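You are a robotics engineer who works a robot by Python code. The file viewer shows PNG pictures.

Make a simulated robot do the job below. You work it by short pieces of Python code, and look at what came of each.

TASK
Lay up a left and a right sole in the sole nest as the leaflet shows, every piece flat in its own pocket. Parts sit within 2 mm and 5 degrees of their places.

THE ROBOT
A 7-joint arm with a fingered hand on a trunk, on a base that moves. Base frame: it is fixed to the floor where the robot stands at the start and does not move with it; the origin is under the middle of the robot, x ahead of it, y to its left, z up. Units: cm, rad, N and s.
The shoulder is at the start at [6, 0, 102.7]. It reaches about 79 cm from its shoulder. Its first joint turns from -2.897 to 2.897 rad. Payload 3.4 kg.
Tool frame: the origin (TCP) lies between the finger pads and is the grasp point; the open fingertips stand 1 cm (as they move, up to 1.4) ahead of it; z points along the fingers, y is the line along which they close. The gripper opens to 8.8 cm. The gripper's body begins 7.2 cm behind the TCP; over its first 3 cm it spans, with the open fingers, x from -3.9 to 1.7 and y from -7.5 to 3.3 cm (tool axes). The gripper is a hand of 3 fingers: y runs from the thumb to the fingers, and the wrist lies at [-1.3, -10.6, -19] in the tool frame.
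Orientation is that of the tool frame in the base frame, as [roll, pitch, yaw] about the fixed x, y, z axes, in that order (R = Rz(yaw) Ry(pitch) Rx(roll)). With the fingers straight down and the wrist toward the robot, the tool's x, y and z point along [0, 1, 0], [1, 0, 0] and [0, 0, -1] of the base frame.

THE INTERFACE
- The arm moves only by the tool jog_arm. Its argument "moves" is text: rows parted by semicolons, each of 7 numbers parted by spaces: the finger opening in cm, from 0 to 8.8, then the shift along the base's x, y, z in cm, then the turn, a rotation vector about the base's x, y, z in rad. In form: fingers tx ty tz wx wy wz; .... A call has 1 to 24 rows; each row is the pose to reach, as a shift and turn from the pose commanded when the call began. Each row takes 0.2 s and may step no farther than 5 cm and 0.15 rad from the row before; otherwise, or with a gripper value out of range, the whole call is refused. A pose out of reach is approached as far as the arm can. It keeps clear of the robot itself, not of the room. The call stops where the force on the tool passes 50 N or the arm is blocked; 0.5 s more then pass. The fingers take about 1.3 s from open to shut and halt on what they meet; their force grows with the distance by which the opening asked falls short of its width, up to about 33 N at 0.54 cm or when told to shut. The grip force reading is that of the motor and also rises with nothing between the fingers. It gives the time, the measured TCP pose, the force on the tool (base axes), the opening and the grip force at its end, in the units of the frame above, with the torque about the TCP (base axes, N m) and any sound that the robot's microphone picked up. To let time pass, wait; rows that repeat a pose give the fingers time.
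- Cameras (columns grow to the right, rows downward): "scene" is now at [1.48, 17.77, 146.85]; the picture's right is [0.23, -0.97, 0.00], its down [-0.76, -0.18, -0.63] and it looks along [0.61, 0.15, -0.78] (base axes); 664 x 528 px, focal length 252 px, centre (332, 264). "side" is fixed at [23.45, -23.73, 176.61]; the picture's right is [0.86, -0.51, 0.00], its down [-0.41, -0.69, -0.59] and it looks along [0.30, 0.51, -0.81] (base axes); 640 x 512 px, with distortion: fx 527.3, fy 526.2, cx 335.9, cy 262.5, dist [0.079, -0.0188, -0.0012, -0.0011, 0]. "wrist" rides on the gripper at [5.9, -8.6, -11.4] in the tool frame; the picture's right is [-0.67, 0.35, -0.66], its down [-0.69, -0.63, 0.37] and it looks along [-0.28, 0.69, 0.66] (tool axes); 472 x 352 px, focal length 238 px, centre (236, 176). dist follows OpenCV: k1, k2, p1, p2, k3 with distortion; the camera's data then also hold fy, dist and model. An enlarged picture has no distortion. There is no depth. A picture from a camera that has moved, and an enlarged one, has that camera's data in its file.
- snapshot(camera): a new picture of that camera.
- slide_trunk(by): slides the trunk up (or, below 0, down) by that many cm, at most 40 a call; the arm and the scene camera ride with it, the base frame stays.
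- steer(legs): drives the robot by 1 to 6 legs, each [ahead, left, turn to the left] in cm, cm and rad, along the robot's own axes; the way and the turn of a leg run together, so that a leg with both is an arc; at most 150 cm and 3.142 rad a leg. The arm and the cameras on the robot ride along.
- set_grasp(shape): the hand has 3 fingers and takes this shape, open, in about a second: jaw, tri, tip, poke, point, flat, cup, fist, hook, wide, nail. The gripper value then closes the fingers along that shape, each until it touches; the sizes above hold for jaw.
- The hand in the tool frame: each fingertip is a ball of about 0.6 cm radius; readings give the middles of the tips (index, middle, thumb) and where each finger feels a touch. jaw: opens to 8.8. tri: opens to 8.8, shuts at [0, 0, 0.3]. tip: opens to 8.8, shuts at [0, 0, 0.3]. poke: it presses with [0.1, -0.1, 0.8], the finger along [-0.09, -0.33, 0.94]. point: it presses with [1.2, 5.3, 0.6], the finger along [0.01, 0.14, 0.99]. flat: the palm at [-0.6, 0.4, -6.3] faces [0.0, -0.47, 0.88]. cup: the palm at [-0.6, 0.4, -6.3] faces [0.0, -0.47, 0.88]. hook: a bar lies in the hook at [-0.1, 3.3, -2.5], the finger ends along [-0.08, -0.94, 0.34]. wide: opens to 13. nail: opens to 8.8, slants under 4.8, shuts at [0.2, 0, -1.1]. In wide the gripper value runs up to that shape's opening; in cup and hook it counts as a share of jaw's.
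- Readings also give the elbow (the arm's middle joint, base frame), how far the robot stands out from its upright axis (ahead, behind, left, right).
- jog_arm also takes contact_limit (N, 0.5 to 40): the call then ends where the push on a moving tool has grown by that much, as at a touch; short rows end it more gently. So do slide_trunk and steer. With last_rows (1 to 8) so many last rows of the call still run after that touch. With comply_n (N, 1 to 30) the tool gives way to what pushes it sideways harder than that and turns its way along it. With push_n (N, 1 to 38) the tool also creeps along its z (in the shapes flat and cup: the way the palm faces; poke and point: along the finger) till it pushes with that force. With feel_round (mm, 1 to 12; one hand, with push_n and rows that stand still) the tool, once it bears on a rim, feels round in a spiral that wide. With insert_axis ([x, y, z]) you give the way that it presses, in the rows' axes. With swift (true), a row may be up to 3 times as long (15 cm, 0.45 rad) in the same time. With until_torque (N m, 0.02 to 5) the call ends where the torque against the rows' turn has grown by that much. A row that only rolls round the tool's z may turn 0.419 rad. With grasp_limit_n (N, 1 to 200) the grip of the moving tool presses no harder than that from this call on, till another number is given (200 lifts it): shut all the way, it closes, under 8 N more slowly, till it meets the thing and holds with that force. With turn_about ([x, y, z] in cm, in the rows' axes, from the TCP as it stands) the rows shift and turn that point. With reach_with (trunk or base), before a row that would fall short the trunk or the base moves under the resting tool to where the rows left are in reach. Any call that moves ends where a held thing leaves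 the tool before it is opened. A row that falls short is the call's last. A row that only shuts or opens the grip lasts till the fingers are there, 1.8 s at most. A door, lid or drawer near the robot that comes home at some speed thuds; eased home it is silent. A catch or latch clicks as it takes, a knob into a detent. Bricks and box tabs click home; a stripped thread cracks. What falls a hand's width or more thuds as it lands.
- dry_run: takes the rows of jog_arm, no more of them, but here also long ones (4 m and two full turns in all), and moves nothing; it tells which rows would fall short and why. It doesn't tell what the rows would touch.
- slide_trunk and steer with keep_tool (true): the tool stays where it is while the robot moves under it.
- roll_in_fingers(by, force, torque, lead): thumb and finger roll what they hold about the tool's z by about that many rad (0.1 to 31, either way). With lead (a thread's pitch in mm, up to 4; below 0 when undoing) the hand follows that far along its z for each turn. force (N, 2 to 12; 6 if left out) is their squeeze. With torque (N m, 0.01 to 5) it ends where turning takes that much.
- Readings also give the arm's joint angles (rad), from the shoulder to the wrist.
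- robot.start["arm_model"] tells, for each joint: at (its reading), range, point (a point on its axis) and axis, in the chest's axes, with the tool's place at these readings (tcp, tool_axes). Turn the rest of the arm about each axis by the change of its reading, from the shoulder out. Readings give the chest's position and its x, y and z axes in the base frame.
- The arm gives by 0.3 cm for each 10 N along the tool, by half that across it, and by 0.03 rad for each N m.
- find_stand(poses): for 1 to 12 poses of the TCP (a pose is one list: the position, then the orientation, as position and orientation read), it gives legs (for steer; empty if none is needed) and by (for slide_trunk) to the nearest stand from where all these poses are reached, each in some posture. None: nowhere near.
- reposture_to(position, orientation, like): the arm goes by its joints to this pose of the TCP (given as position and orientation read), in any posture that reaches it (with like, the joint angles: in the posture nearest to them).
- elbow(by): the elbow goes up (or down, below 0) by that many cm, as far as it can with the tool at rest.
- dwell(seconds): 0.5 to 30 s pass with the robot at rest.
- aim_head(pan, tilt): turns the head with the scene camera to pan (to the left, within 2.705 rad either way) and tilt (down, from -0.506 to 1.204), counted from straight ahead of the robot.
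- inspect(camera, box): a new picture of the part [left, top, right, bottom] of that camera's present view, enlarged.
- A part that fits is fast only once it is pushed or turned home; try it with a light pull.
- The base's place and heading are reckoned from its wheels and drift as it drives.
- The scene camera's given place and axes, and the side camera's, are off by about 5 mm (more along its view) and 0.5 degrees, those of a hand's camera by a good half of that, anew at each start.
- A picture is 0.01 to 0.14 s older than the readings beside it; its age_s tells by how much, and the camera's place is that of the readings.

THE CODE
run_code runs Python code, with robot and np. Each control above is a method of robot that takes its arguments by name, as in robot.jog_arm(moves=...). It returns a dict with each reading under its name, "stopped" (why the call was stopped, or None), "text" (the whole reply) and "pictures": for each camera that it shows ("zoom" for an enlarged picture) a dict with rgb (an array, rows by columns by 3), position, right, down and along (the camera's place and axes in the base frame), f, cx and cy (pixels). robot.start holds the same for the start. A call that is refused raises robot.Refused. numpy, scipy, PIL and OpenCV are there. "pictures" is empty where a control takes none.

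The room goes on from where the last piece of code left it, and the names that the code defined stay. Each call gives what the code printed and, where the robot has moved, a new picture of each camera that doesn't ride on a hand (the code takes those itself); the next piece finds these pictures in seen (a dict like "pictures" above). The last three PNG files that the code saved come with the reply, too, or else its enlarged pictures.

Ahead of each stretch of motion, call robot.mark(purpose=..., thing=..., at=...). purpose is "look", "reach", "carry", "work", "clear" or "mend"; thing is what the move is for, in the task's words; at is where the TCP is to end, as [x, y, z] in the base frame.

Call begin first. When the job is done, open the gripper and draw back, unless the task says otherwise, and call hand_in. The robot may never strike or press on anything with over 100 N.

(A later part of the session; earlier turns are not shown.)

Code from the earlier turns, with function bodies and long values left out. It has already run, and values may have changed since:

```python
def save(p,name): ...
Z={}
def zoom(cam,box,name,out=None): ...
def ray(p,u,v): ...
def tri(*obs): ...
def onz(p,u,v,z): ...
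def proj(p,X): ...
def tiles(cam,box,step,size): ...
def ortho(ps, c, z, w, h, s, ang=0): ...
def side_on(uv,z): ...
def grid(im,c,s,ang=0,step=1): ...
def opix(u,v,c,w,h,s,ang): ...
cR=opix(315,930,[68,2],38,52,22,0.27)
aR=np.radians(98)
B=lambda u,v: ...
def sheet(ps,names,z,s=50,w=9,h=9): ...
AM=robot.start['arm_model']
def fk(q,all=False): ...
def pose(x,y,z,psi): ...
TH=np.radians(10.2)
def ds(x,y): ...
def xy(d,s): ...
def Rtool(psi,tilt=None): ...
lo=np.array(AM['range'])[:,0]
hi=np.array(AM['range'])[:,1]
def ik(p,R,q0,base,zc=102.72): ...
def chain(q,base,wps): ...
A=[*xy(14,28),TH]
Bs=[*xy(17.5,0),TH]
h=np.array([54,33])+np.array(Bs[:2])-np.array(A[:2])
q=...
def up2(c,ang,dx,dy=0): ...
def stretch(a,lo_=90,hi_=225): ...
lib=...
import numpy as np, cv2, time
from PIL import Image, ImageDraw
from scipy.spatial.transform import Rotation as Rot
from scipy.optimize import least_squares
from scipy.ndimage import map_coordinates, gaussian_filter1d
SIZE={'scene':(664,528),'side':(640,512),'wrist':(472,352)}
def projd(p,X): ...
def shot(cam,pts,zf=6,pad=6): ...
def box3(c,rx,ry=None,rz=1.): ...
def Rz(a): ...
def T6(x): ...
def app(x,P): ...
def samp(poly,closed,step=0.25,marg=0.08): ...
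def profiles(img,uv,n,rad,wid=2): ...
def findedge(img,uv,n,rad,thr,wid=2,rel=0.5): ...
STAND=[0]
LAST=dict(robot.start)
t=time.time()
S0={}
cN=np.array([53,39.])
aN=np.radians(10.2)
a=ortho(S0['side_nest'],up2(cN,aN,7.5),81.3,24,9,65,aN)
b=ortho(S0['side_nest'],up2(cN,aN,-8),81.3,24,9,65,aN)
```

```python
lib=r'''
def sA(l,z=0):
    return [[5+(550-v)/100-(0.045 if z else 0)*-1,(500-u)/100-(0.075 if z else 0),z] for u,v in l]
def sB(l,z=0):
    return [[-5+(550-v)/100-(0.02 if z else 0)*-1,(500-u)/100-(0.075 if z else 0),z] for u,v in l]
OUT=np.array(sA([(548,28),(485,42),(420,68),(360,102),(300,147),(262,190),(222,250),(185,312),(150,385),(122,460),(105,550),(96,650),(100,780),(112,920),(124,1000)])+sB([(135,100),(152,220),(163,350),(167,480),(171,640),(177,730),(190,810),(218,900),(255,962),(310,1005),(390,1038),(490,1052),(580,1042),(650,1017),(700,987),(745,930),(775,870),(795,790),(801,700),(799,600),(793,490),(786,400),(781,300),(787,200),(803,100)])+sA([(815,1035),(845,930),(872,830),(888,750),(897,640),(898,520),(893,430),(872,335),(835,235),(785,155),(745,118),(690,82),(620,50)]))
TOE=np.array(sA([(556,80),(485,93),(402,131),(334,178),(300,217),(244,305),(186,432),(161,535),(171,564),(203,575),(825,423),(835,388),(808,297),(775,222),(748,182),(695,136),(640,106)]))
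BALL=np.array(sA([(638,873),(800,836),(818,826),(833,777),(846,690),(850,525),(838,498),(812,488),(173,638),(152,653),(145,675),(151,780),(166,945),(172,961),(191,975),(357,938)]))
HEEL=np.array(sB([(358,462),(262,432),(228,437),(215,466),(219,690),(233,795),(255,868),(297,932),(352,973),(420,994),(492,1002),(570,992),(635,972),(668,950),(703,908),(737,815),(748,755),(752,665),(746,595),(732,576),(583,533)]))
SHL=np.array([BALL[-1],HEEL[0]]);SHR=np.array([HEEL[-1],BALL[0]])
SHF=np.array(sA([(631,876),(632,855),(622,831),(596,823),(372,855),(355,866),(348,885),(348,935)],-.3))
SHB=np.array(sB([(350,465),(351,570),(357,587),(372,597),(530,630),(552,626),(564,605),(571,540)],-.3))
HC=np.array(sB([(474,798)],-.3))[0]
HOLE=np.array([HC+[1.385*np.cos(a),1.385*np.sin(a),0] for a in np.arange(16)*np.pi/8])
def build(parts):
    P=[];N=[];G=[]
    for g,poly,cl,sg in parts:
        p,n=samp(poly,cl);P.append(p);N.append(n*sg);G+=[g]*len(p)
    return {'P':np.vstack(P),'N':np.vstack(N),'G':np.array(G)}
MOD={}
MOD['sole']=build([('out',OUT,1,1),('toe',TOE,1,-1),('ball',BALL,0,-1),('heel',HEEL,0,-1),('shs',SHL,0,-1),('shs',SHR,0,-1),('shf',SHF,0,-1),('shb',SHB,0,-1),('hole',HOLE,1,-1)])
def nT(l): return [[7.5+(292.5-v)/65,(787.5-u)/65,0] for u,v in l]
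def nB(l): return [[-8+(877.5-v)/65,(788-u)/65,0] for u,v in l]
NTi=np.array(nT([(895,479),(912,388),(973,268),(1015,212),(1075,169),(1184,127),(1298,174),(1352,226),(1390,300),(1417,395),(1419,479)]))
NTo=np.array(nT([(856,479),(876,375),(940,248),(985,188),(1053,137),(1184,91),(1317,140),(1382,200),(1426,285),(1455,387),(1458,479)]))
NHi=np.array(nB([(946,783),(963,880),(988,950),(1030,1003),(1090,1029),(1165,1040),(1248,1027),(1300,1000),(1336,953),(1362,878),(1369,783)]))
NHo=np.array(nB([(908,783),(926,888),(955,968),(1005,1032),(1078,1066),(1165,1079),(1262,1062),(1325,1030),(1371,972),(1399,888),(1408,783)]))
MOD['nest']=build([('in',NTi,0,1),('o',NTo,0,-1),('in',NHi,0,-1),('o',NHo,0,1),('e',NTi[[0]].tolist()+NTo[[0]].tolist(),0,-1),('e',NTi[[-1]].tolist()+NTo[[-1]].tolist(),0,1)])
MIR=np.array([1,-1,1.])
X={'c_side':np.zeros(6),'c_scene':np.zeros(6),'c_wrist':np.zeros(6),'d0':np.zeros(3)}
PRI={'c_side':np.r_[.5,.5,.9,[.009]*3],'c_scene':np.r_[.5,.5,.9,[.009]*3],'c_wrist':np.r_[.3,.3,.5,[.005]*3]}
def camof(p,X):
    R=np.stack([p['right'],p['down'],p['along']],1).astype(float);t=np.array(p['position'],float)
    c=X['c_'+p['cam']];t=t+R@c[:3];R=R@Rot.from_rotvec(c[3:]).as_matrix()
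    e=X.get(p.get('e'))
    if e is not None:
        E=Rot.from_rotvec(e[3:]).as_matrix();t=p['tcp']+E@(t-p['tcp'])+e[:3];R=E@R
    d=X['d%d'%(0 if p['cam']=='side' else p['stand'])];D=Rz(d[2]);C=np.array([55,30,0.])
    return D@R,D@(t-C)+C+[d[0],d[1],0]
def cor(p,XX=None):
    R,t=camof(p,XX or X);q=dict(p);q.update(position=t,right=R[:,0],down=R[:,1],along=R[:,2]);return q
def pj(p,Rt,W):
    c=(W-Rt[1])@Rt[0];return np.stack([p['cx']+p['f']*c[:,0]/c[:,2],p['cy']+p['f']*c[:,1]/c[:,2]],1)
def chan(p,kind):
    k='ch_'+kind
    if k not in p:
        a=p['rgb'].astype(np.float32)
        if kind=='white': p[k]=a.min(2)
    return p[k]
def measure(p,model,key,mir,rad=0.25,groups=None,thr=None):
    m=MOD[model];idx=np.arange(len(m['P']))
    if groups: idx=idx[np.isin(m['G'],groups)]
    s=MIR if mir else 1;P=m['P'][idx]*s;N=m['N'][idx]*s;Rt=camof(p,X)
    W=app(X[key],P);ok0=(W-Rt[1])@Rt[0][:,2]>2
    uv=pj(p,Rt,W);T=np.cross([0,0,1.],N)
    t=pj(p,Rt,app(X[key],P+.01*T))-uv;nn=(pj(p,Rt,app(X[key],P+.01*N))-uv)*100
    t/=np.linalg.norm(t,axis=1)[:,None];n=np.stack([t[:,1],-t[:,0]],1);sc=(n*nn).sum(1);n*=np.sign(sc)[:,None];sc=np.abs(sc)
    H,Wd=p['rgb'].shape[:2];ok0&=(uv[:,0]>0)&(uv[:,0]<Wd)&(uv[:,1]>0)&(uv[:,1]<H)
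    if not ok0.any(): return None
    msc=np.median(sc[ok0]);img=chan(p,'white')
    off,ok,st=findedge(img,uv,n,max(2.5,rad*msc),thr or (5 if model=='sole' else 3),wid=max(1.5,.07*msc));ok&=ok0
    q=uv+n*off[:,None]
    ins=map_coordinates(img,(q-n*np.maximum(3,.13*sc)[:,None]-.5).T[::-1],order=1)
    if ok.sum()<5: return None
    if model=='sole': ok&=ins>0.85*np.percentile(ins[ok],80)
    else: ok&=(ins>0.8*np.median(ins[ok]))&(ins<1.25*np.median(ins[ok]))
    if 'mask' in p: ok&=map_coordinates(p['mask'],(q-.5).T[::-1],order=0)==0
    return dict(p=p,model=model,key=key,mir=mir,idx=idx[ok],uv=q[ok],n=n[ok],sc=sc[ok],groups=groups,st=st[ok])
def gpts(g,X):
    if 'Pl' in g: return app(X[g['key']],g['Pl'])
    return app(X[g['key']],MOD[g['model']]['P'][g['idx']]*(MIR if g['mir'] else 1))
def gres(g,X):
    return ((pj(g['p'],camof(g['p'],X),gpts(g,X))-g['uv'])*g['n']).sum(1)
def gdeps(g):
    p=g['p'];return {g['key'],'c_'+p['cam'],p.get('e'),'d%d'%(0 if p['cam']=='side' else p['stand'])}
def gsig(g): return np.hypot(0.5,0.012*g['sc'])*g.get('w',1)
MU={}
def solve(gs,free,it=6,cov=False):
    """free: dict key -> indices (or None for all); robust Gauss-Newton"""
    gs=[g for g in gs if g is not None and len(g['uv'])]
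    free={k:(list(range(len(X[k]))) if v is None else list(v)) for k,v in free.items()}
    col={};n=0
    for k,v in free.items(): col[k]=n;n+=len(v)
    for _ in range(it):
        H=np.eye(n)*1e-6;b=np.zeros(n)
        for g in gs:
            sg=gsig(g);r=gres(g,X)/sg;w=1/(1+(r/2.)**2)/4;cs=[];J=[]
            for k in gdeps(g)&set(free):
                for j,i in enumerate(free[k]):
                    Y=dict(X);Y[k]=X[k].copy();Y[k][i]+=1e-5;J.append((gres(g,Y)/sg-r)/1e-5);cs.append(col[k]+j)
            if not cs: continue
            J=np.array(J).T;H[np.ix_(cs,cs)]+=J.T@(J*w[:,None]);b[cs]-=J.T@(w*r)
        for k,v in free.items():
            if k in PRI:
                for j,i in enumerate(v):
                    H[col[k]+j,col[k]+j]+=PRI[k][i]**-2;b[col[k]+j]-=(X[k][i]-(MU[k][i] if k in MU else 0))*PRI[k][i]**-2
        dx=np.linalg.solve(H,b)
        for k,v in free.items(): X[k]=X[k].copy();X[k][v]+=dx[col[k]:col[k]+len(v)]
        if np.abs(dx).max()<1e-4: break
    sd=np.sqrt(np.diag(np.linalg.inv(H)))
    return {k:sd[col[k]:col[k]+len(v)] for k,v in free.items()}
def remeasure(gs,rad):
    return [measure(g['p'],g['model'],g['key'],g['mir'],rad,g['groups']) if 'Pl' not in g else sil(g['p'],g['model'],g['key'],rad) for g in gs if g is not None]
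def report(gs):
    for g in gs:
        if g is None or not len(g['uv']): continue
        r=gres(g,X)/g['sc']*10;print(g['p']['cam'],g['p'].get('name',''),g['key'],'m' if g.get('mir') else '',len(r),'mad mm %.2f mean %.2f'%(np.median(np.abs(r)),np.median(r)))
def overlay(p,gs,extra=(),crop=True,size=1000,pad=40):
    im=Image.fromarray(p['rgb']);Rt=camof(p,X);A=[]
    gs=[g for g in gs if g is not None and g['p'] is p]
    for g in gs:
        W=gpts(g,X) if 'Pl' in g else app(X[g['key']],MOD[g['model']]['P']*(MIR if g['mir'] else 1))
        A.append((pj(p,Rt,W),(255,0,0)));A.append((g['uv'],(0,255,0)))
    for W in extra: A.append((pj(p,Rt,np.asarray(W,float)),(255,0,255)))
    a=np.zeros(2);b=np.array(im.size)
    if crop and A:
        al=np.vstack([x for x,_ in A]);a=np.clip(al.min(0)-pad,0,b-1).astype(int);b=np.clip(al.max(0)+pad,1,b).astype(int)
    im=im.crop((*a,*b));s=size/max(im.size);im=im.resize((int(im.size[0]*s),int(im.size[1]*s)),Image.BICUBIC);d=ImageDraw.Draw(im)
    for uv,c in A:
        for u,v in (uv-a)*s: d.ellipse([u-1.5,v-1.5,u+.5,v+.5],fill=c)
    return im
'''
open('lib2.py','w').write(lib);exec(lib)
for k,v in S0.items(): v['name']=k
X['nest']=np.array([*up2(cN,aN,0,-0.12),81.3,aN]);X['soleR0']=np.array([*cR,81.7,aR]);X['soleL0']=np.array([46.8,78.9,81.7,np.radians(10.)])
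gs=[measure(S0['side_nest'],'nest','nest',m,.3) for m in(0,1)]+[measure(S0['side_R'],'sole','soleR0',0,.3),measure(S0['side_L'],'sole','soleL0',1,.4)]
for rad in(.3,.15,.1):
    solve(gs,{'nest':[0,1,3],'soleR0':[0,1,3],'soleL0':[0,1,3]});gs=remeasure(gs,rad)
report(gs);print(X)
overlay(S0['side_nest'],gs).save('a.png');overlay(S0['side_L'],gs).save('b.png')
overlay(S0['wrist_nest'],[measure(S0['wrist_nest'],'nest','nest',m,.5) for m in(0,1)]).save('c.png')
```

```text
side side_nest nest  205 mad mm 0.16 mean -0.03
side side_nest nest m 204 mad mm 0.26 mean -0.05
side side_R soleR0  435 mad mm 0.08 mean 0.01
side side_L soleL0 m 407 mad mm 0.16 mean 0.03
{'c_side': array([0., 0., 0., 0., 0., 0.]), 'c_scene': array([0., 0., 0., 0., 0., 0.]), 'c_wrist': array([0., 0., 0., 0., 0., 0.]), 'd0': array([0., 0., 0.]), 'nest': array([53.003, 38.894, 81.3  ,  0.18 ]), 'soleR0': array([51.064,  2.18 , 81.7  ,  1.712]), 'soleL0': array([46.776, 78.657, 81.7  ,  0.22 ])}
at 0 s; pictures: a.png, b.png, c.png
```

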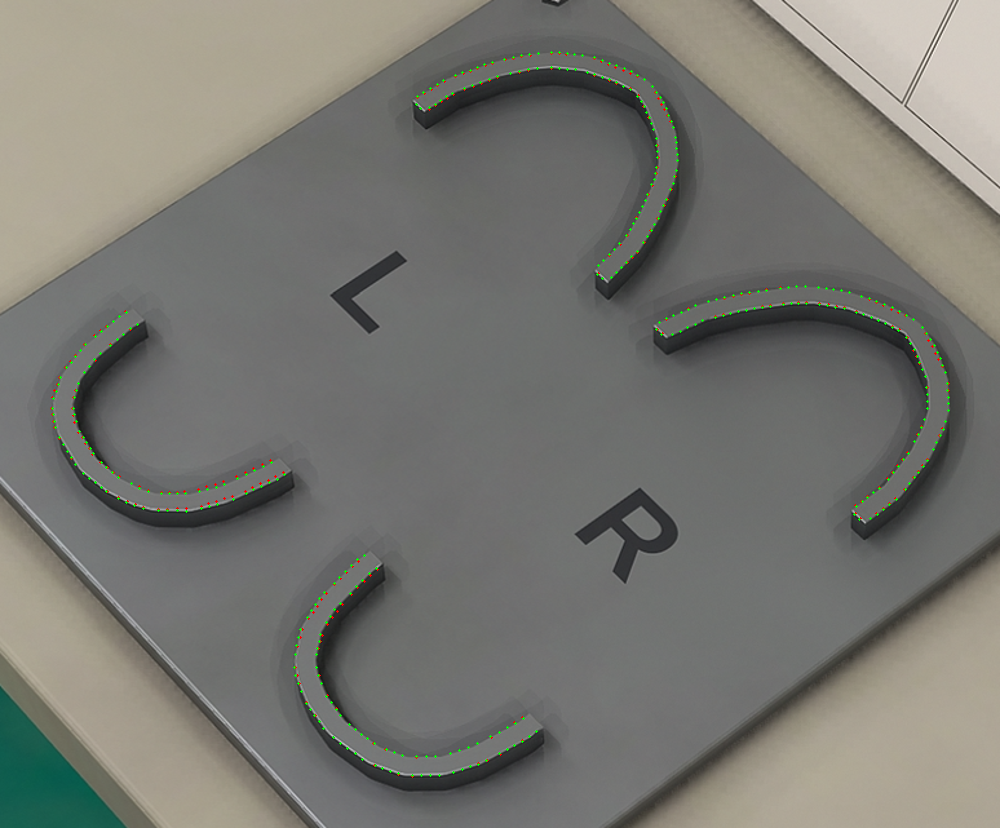

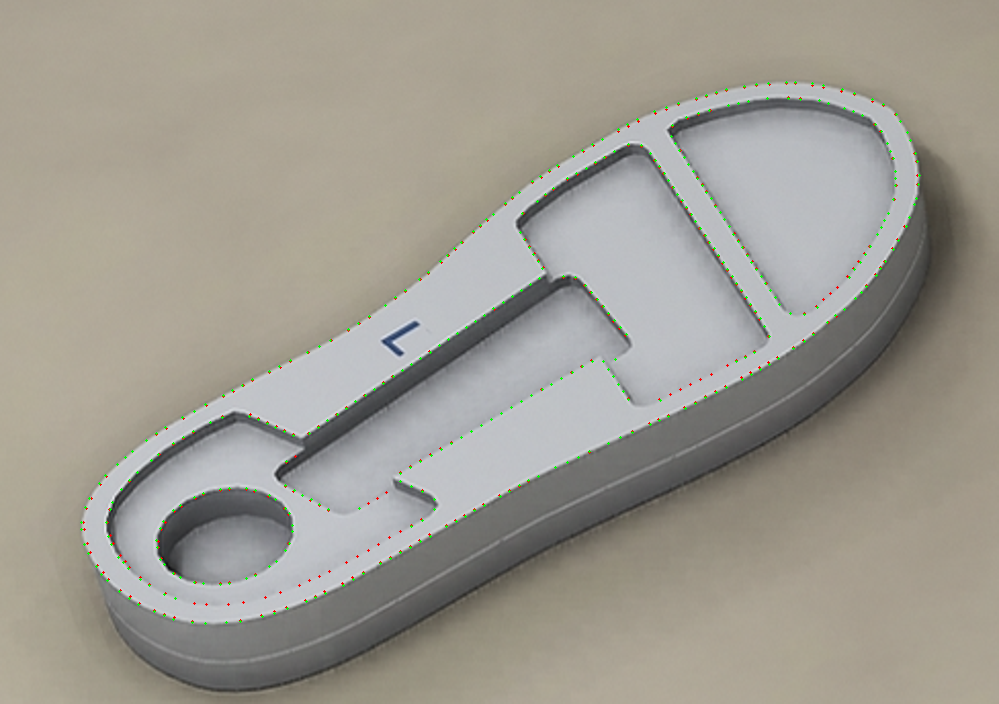

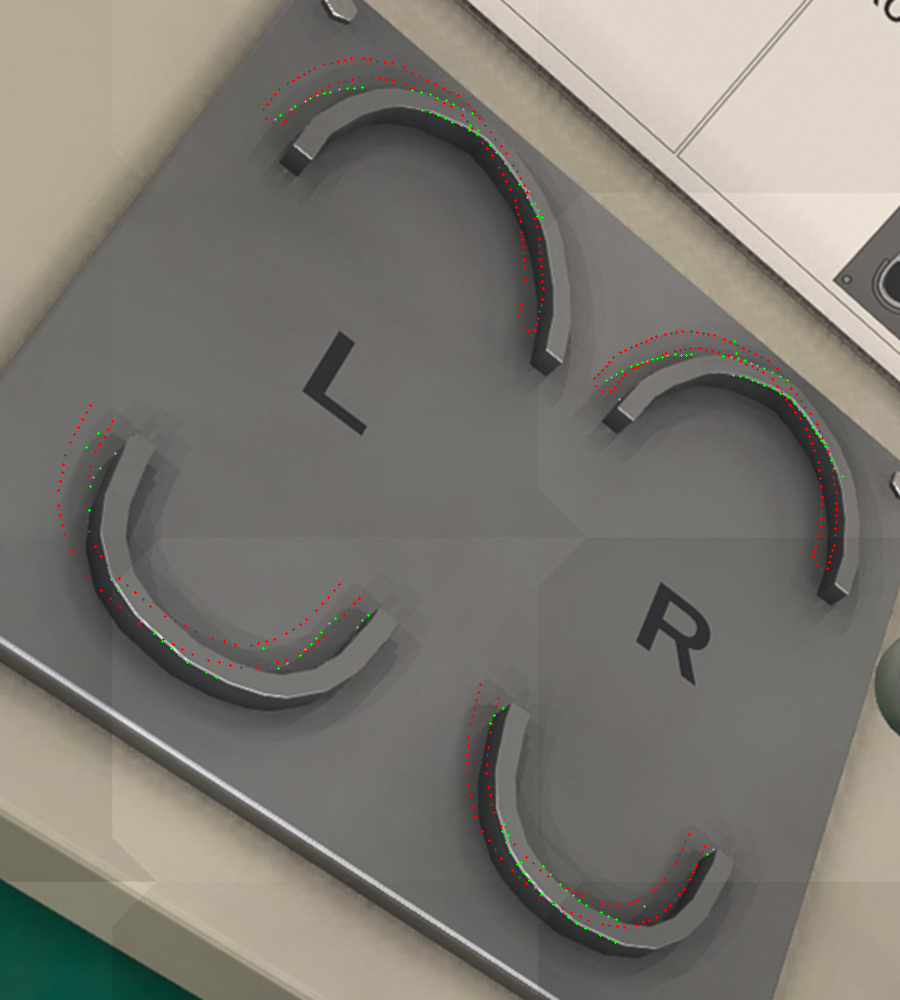

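```python
lib=r'''
X.setdefault('sc',np.array([1.]))
def gpts(g,X):
    if 'Pl' in g: return app(X[g['key']],g['Pl']*(X['sc'][0] if g.get('scaled') else 1))
    return app(X[g['key']],MOD[g['model']]['P'][g['idx']]*(MIR if g['mir'] else 1)*X['sc'][0])
def gdeps(g):
    p=g['p'];return {g['key'],'sc','c_'+p['cam'],p.get('e'),'d%d'%(0 if p['cam']=='side' else p['stand'])}
def ptsg(p,key,Pl,uv,w=2):
    Pl=np.repeat(np.asarray(Pl,float),2,0);uv=np.repeat(np.asarray(uv,float),2,0)
    return dict(p=p,key=key,Pl=Pl,uv=uv,n=np.tile(np.eye(2),(len(uv)//2,1)),sc=np.full(len(uv),30.),w=w,scaled=True,manual=True)
def rot_of(r): return Rot.from_euler('xyz',r['orientation'])
def psi_of(r): y=rot_of(r).as_matrix()[:,1];return np.degrees(np.arctan2(y[1],y[0]))
def Rpsi(psi): return Rot.from_euler('xyz',[np.pi,0,np.radians(psi)+np.pi/2])
def tell(r):
    print('t',r.get('time_s'),'stop',r.get('stopped'),'pos',r['position'],'ori',r['orientation'],'psi %.2f'%psi_of(r),'F',r['force'],'gap',r['finger_gap'],'grip',r['grasp_force'],'tips',r['fingertips'],'q',r['joint angles'],'elbow',r['elbow'],{k:v for k,v in r.items() if 'touch' in k or 'sound' in k or 'feel' in k})
def keep(r):
    LAST.clear();LAST.update({k:v for k,v in r.items() if k!='pictures'});tell(r);return r
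OPEN=[8.8]
def bez(C,t):
    C=np.array(C,float)
    while len(C)>1: C=C[:-1]*(1-t)+C[1:]*t
    return C[0]
def plan(pos,psi=None,op=None,via=(),vmax=3.5,wmax=0.135,turn=None,R=None,win=(0,1),opwin=(0,1),nmin=2,hold=0):
    """rows along a Bezier curve from the measured pose; eased at both ends"""
    p0=np.array(LAST['position']);R0=rot_of(LAST);C=[p0]+[np.array(v,float) for v in via]+[np.array(pos,float)]
    R1=R if R is not None else (R0 if psi is None else Rpsi(psi))
    if turn is None: turn=np.degrees((R1*R0.inv()).as_rotvec()[2])
    rest=(Rot.from_euler('z',-turn,degrees=True)*R1*R0.inv()).as_rotvec()
    op0=OPEN[0];op=op0 if op is None else op
    tt=np.linspace(0,1,400);P=np.array([bez(C,t) for t in tt]);L=np.r_[0,np.cumsum(np.linalg.norm(np.diff(P,axis=0),axis=1))]
    u=L/L[-1] if L[-1]>1e-6 else tt
    fr=np.clip((u-win[0])/(win[1]-win[0]),0,1);fo=np.clip((u-opwin[0])/(opwin[1]-opwin[0]),0,1)
    ang=np.hypot(np.radians(turn),np.linalg.norm(rest))
    cost=np.r_[0,np.cumsum(np.maximum(np.diff(L)/vmax,np.diff(fr)*ang/wmax)+1e-9)];tot=cost[-1]
    n=int(min(24-hold,max(nmin,np.ceil(tot+min(3,1+tot*.5)))));e=max(0.01,min(n/2,n-tot))
    def ease(k):
        v=1/(n-e)
        return v*k*k/(2*e) if k<e else (1-v*(n-k)**2/(2*e) if k>n-e else v*(k-e/2))
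    rows=[]
    for k in range(1,n+1):
        c=ease(k)*tot;p=np.array([np.interp(c,cost,P[:,i]) for i in range(3)]);f=np.interp(c,cost,fr);g=np.interp(c,cost,fo)
        w=(Rot.from_euler('z',turn*f,degrees=True)*Rot.from_rotvec(rest*f)).as_rotvec()
        rows.append([op0+(op-op0)*g,*(p-p0),*w])
    return rows+[rows[-1]]*hold
def txt(rows): return '; '.join(' '.join('%.4f'%v for v in r) for r in rows)
def dry(rows): r=robot.dry_run(moves=txt(rows));print(r['text'][:600]);return r
def run(rows,**k):
    r=robot.jog_arm(moves=txt(rows),**k);OPEN[0]=rows[-1][0];return keep(r)
def mark(purpose,thing,at): robot.mark(purpose=purpose,thing=thing,at=[round(float(v),2) for v in at])
'''
open('lib3.py','w').write(lib);exec(lib)
ends=[(NTi[-1]+NTo[-1])/2*MIR,(NTi[0]+NTo[0])/2*MIR,(NTi[0]+NTo[0])/2,(NTi[-1]+NTo[-1])/2,(NHi[-1]+NHo[-1])/2*MIR,(NHi[0]+NHo[0])/2*MIR,(NHi[0]+NHo[0])/2,(NHi[-1]+NHo[-1])/2]
g=ptsg(S0['wrist_nest'],'nest',ends,[(508,264),(681,402),(731,441),(879,561),(402,461),(569,581),(658,645),(799,746)])
allc={'c_side':None,'c_scene':None,'c_wrist':None,'nest':None,'soleR0':None,'soleL0':None}
gs0=gs+[measure(S0['scene_nest'],'nest','nest',m,.3) for m in(0,1)]+[measure(S0['scene_R'],'sole','soleR0',0,.4)]
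solve(gs0+[g],allc,it=15)
gs0+=[measure(S0['wrist_nest'],'nest','nest',m,.3) for m in(0,1)]
for rad in(.2,.15,.1):
    gs0=remeasure(gs0,rad);sd=solve(gs0,allc)
report(gs0);print(X);print(sd)
mark('reach','left sole',[45,78.3,81])
r=keep(robot.steer(legs=[[11.0,29.1,0.182]]))
print(r['text'])
```

```text
side side_nest nest  205 mad mm 0.15 mean -0.04
side side_nest nest m 204 mad mm 0.22 mean -0.05
side side_R soleR0  435 mad mm 0.08 mean 0.01
side side_L soleL0 m 409 mad mm 0.12 mean -0.01
scene scene_nest nest  205 mad mm 0.15 mean -0.09
scene scene_nest nest m 142 mad mm 0.19 mean -0.14
scene scene_R soleR0  428 mad mm 0.09 mean -0.01
wrist wrist_nest nest  204 mad mm 0.25 mean -0.21
wrist wrist_nest nest m 199 mad mm 0.21 mean -0.16
{'c_side': array([ 0.246,  0.467, -0.099, -0.002,  0.   , -0.001]), 'c_scene': array([ 0.566,  0.135, -0.336, -0.005,  0.   ,  0.   ]), 'c_wrist': array([-0.191, -0.299, -0.453, -0.006, -0.004, -0.003]), 'd0': array([0., 0., 0.]), 'nest': array([52.887, 38.197, 80.941,  0.182]), 'soleR0': array([51.002,  1.499, 81.366,  1.713]), 'soleL0': array([46.565, 77.735, 81.456,  0.22 ]), 'sc': array([1.])}
{'c_side': array([0.307, 0.268, 0.323, 0.001, 0.002, 0.003]), 'c_scene': array([0.252, 0.243, 0.351, 0.001, 0.002, 0.003]), 'c_wrist': array([0.25 , 0.237, 0.354, 0.002, 0.002, 0.002]), 'nest': array([0.297, 0.288, 0.31 , 0.004]), 'soleR0': array([0.296, 0.285, 0.31 , 0.004]), 'soleL0': array([0.359, 0.282, 0.319, 0.004])}
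t 2.1 stop None pos [21.91, 70.48, 111.09] ori [-3.141, 0.0, 1.757] psi 10.67 F [0.1, 0.6, 0.9] gap 8.74 grip 0.1 tips [[0.54, 4.94, 0.2], [-0.94, 5.02, 0.28], [0.02, -4.99, 0.08]] q [-1.497, 0.063, -0.052, 1.566, -0.642, 1.45, 1.504] elbow [13.8, 36.0, 128.69] {}
time_s: 2.1
position: [21.91, 70.48, 111.09]
orientation: [-3.141, 0.0, 1.757]
force: [0.1, 0.6, 0.9]
ft_torque: [0.0, -0.02, 0.02]
finger_gap: 8.74
grasp_force: 0.1
shape: jaw
fingertips: [[0.54, 4.94, 0.2], [-0.94, 5.02, 0.28], [0.02, -4.99, 0.08]]
joint angles: [-1.497, 0.063, -0.052, 1.566, -0.642, 1.45, 1.504]
elbow: [13.8, 36.0, 128.69]
trunk travel left (down, up): [-50.0, 9.0]
robot x, y, heading: [8.07, 29.92, 0.189]
stands out: [27.3, 27.6, 45.0, 26.9]
chest position: [8.14, 30.09, 102.62]
chest axes: [[0.9827, 0.1851, 0.001], [-0.1851, 0.9827, -0.0004], [-0.0011, 0.0002, 1.0]]
head pan, tilt: [0.236, 0.894]
at 2 s; pictures: scene, side
```

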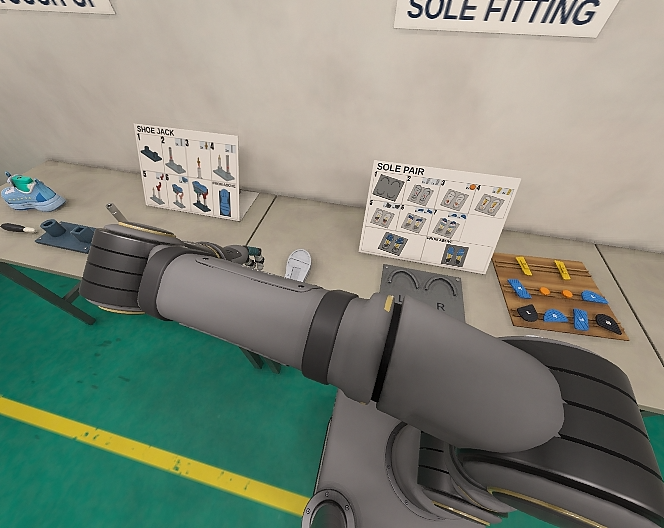

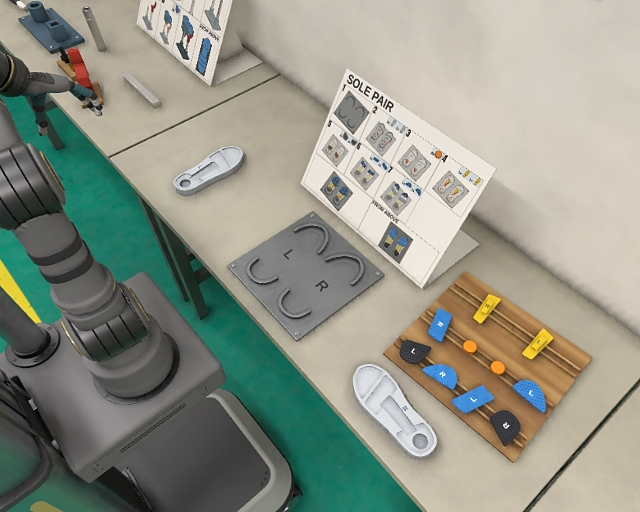

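```python
STAND[0]=1;X['d1']=np.zeros(3)
PRI['d0']=np.array([1,1,.02])
EC=[0]
def newe():
    EC[0]+=1;k='e%d'%EC[0];X[k]=np.zeros(6);PRI[k]=np.r_[[.05]*3,[.001]*3];return k
S0['wrist_nest']['e']=newe()
def objpts(model,key,mir,zs=(0,)): return np.vstack([app(X[key],MOD[model]['P'][::5]*(MIR if mir else 1)+[0,0,z]) for z in zs])
e=newe()
w1=shot('wrist',objpts('sole','soleL0',1),5,pad=12);w1.update(e=e,name='A_L')
s1=shot('scene',objpts('sole','soleL0',1),6);s1['name']='A_L'
s2=shot('scene',objpts('nest','nest',0),6,pad=20);s2['name']='A_n'
g1=[measure(w1,'sole','soleL0',1,.6),measure(s1,'sole','soleL0',1,.6),measure(s2,'nest','nest',0,.4),measure(s2,'nest','nest',1,.4)]
overlay(w1,g1).save('a.png');overlay(s1,g1).save('b.png');overlay(s2,g1).save('c.png')
gL=app(X['soleL0'],[-2,-0.3,0]);print(gL)
rows=plan([gL[0],gL[1],88],102.6,8.8,via=[[gL[0]-3,gL[1],104]],win=(0,.9));print(len(rows));dry(rows)
```

```text
[44.679 77.005 81.456]
16
every row is in reach
fingertips at the last pose, as now bent (base frame): [[43.1, 81.7, 87.9], [44.5, 82.1, 87.8], [45.8, 72.2, 87.9]]
at 2 s; pictures: scene, side, a.png, b.png, c.png
```

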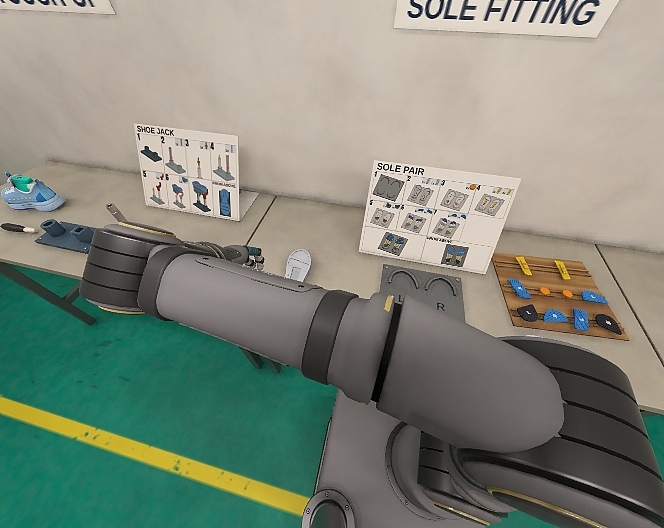

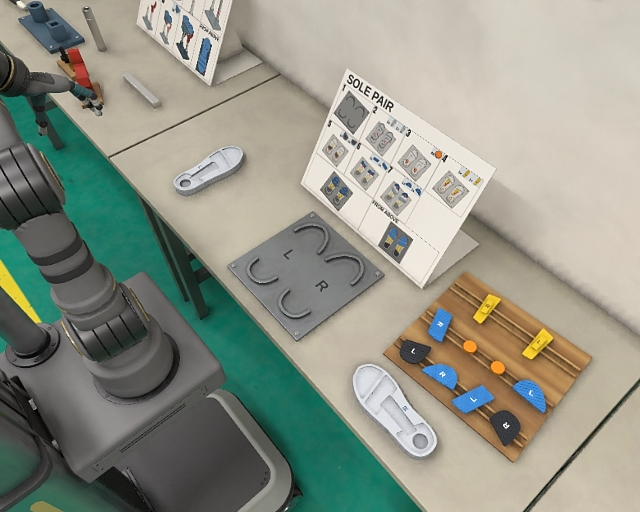

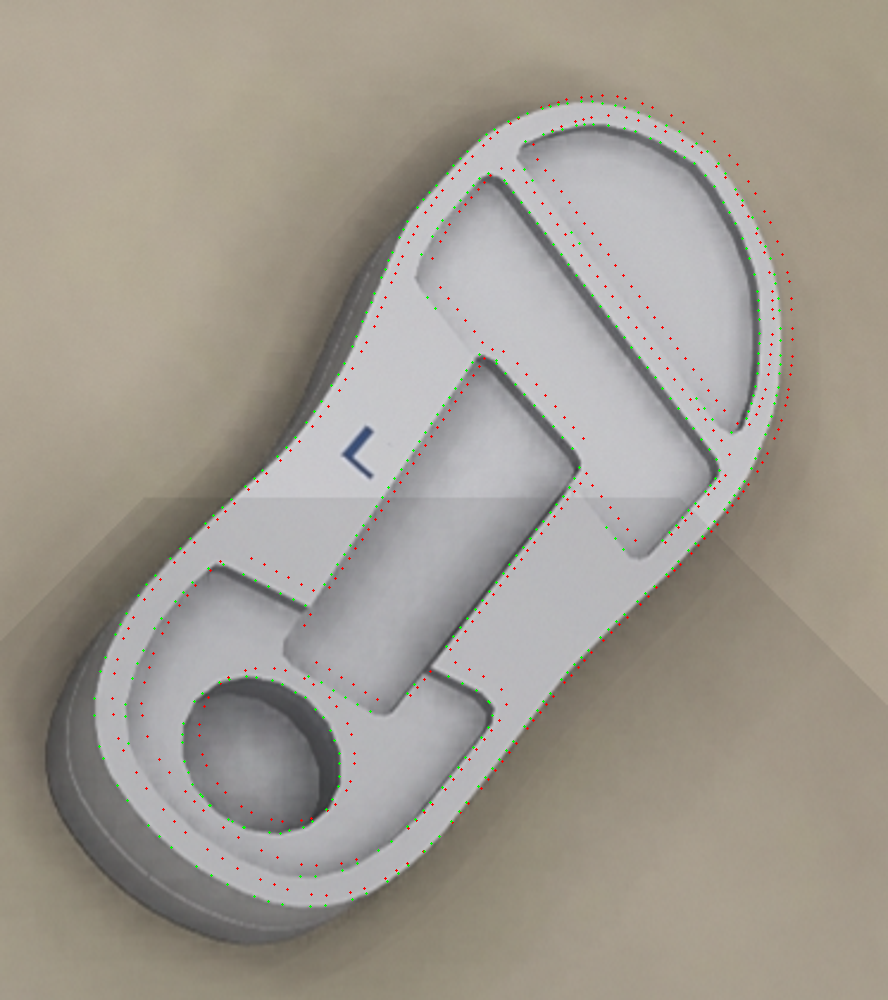

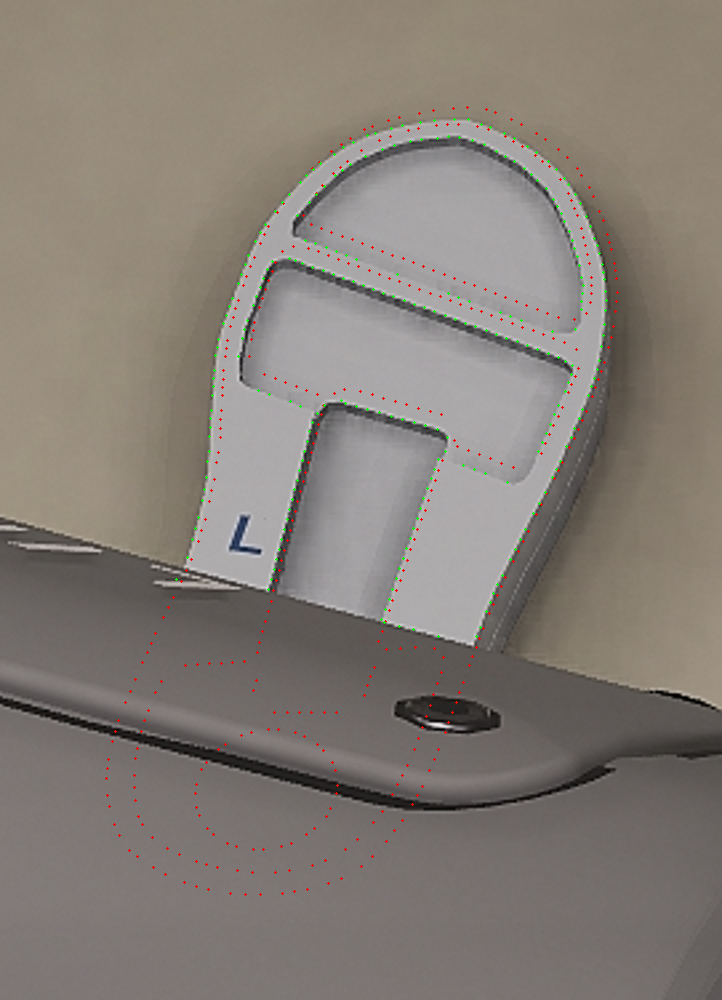

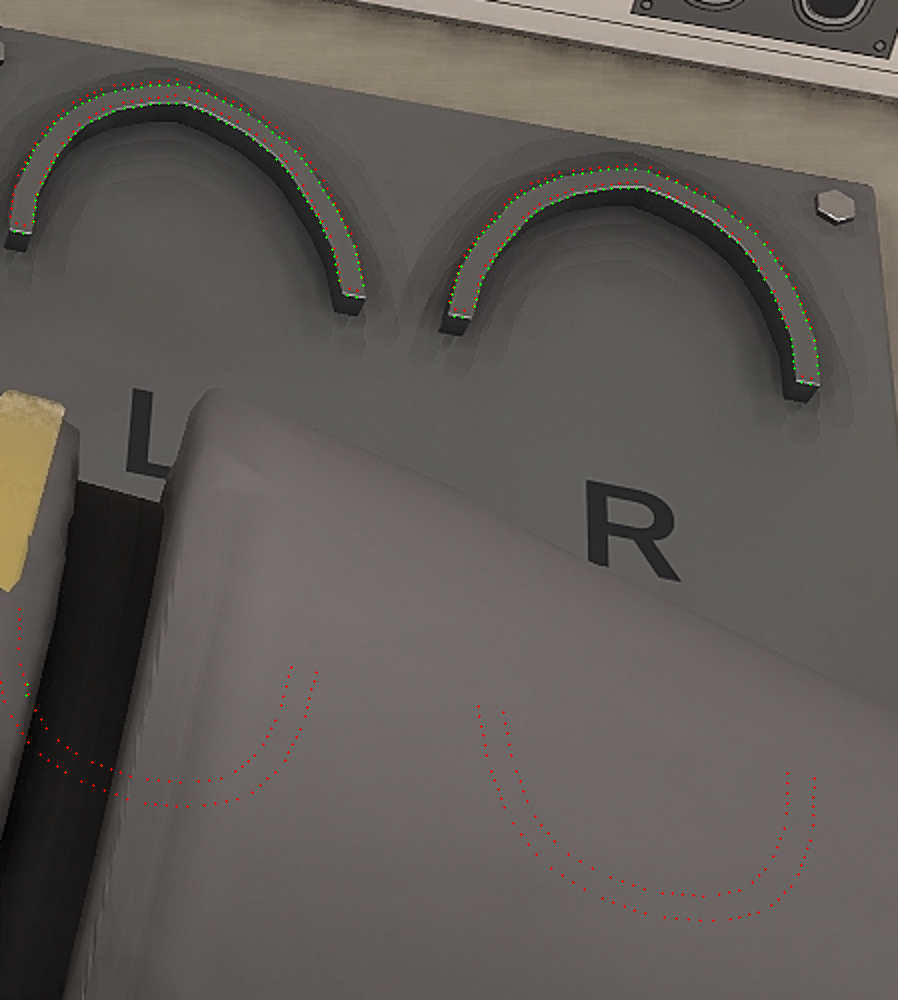

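```python
e=newe();s1['e']=e;s2['e']=e
e=newe();S0['scene_nest']['e']=e;S0['scene_R']['e']=e;S0['scene_b']['e']=e
GS=gs0+g1
def allfree(gs,fixed=()):
    ks=set()
    for g in gs:
        if g is not None: ks|=gdeps(g)
    return {k:None for k in ks if k and k not in fixed and k!='d%d'%STAND[0]}
PRI['sc']=np.array([.01]);MU['sc']=np.array([1.])
def measure_sc(): pass
for rad in(.3,.15,.1):
    sd=solve(GS,allfree(GS,['sc']));GS=remeasure(GS,rad)
sd=solve(GS,allfree(GS,['sc']));report(GS)
for k in X:
    if k in sd: print(k,X[k],sd[k])
gL=app(X['soleL0'],[-2,-0.3,0]);psiL=np.degrees(X['soleL0'][3])+90
mark('reach','left sole',[gL[0],gL[1],gL[2]-0.5])
rows=plan([gL[0],gL[1],86],psiL,8.8,via=[[gL[0]-3,gL[1],104]],win=(0,.9));r=run(rows);print(gL,psiL)
w2=shot('wrist',objpts('sole','soleL0',1),3,pad=12);w2.update(e=newe(),name='L_hover')
g=measure(w2,'sole','soleL0',1,.4);overlay(w2,[g]).save('a.png')
```

```text
side side_nest nest  205 mad mm 0.15 mean -0.04
side side_nest nest m 204 mad mm 0.21 mean -0.05
side side_R soleR0  435 mad mm 0.07 mean 0.01
side side_L soleL0 m 409 mad mm 0.13 mean -0.01
scene scene_nest nest  205 mad mm 0.15 mean -0.09
scene scene_nest nest m 141 mad mm 0.19 mean -0.12
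scene scene_R soleR0  428 mad mm 0.08 mean -0.00
wrist wrist_nest nest  204 mad mm 0.25 mean -0.20
wrist wrist_nest nest m 199 mad mm 0.21 mean -0.17
wrist A_L soleL0 m 407 mad mm 0.11 mean -0.06
scene A_L soleL0 m 256 mad mm 0.08 mean -0.00
scene A_n nest  117 mad mm 0.11 mean -0.08
scene A_n nest m 115 mad mm 0.15 mean -0.09
c_side [ 0.294  0.403 -0.132 -0.002 -0.    -0.001] [0.307 0.268 0.325 0.001 0.002 0.003]
c_scene [ 0.522  0.131 -0.323 -0.004  0.001  0.001] [0.254 0.245 0.353 0.001 0.002 0.003]
c_wrist [-0.193 -0.262 -0.451 -0.005 -0.004 -0.002] [0.25  0.237 0.354 0.003 0.002 0.003]
d0 [-0.19  -0.023  0.004] [0.14  0.087 0.001]
nest [52.684 38.169 81.005  0.185] [0.297 0.284 0.31  0.004]
soleR0 [50.941  1.472 81.413  1.717] [0.348 0.281 0.311 0.004]
soleL0 [46.237 77.775 81.44   0.224] [0.308 0.272 0.313 0.004]
e1 [ 0.014  0.013  0.026 -0.     0.001 -0.   ] [0.045 0.045 0.043 0.001 0.001 0.001]
e2 [-0.013 -0.005 -0.024  0.    -0.     0.   ] [0.045 0.046 0.044 0.001 0.001 0.001]
e3 [ 0.014  0.005 -0.02  -0.     0.    -0.   ] [0.045 0.046 0.043 0.001 0.001 0.001]
e4 [-0.015 -0.008  0.02   0.     0.     0.   ] [0.045 0.045 0.043 0.001 0.001 0.001]
t 6.5 stop None pos [44.43, 77.16, 86.1] ori [-3.139, -0.002, -2.922] psi 102.58 F [-0.2, -0.4, 0.4] gap 8.74 grip 0.1 tips [[0.54, 4.94, 0.2], [-0.94, 5.02, 0.28], [0.02, -4.99, 0.08]] q [-0.504, 0.81, 0.19, 1.316, 0.597, 0.744, -1.384] elbow [30.05, 45.25, 118.23] {}
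[44.353 77.039 81.44 ] 102.80660414228295
at 6 s; pictures: scene, side, a.png
```

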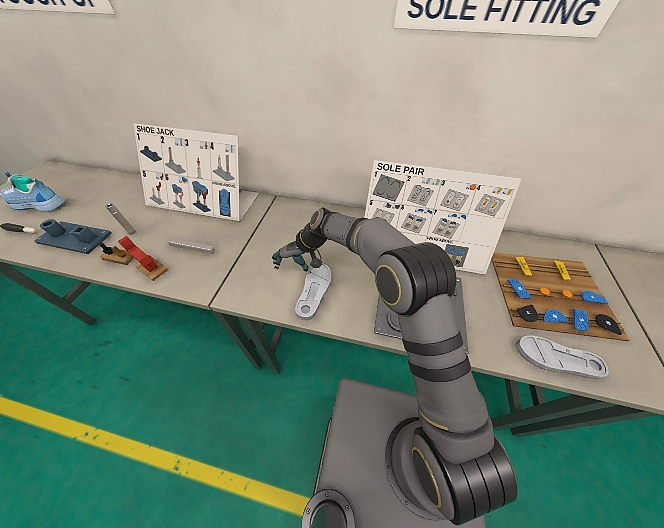

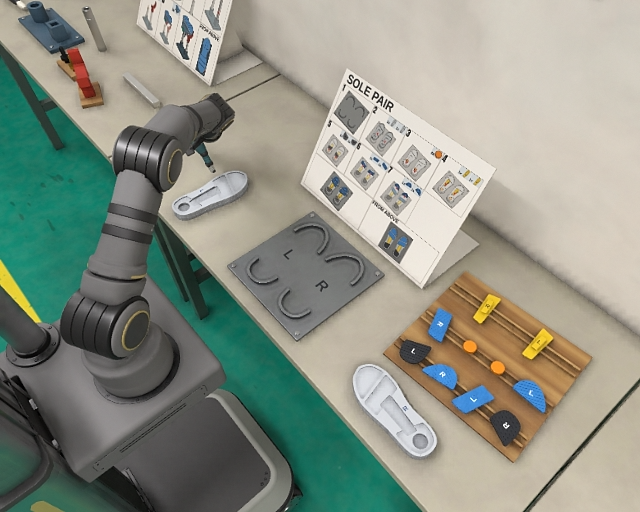

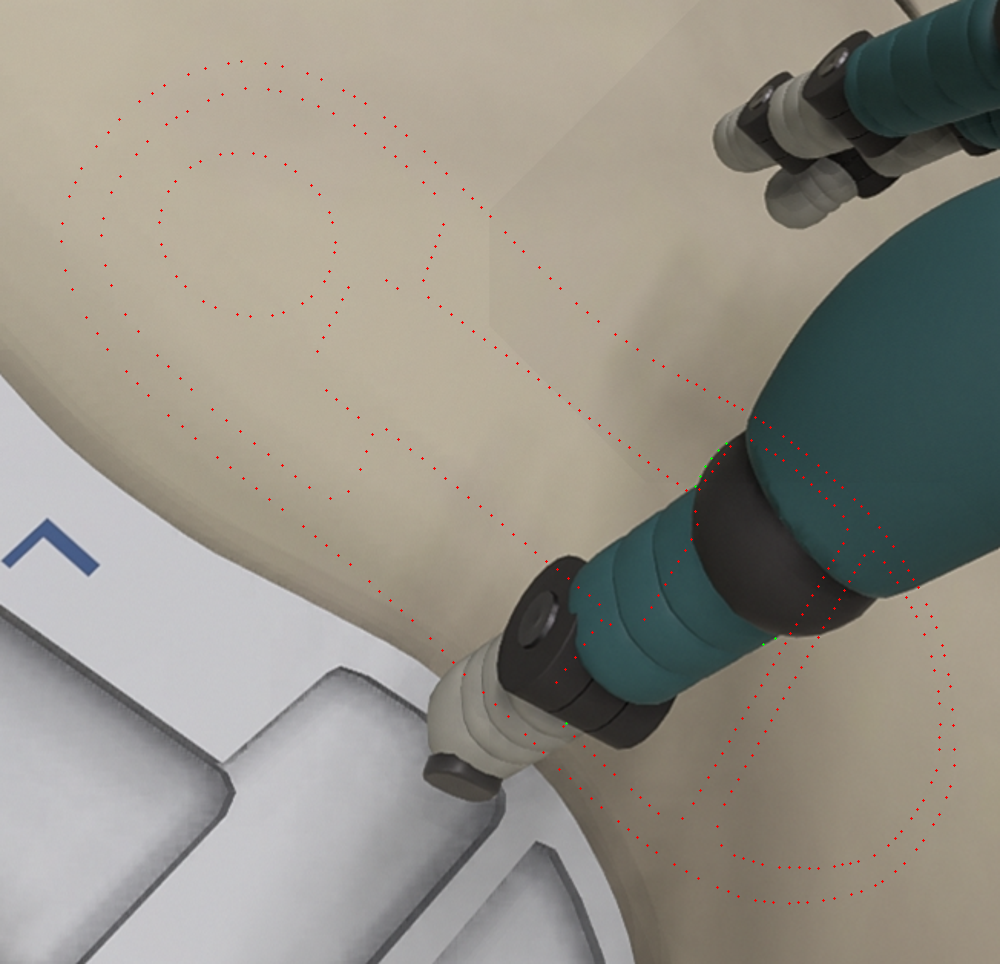

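```python
print(r['text'])
sL=shot('side',box3([47,71,81],12,8));sL['name']='L2'
cL=shot('scene',box3([47,71,81],12,8));cL.update(name='L2',e=newe())
wL=shot('wrist',box3([47,71,81],11,7),2.5);wL.update(name='L2',e=w2['e'])
Image.fromarray(np.hstack([ortho(cor(p),[47,71],81.44,14,26,35,TH) for p in (sL,cL,wL)])).save('a.png')
Image.fromarray(wL['rgb']).save('b.png')
d=np.abs(seen['side']['rgb'].astype(int)-robot.start['pictures']['side']['rgb']).max(2);Image.fromarray(np.clip(d*4,0,255).astype(np.uint8)).save('c.png')
```

```text
time_s: 6.5
position: [44.43, 77.16, 86.1]
orientation: [-3.139, -0.002, -2.922]
force: [-0.2, -0.4, 0.4]
ft_torque: [-0.03, -0.01, 0.02]
finger_gap: 8.74
grasp_force: 0.1
shape: jaw
fingertips: [[0.54, 4.94, 0.2], [-0.94, 5.02, 0.28], [0.02, -4.99, 0.08]]
joint angles: [-0.504, 0.81, 0.19, 1.316, 0.597, 0.744, -1.384]
elbow: [30.05, 45.25, 118.23]
joints allow a turn about the tool's z of: [2.618, -0.698]
trunk travel left (down, up): [-50.0, 9.0]
robot x, y, heading: [8.06, 29.9, 0.189]
stands out: [50.7, 27.6, 46.1, 26.9]
chest position: [8.05, 30.15, 102.72]
chest axes: [[0.9827, 0.185, 0.0001], [-0.185, 0.9827, -0.0011], [-0.0003, 0.0011, 1.0]]
head pan, tilt: [0.236, 0.894]
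at 6 s; pictures: a.png, b.png, c.png
```

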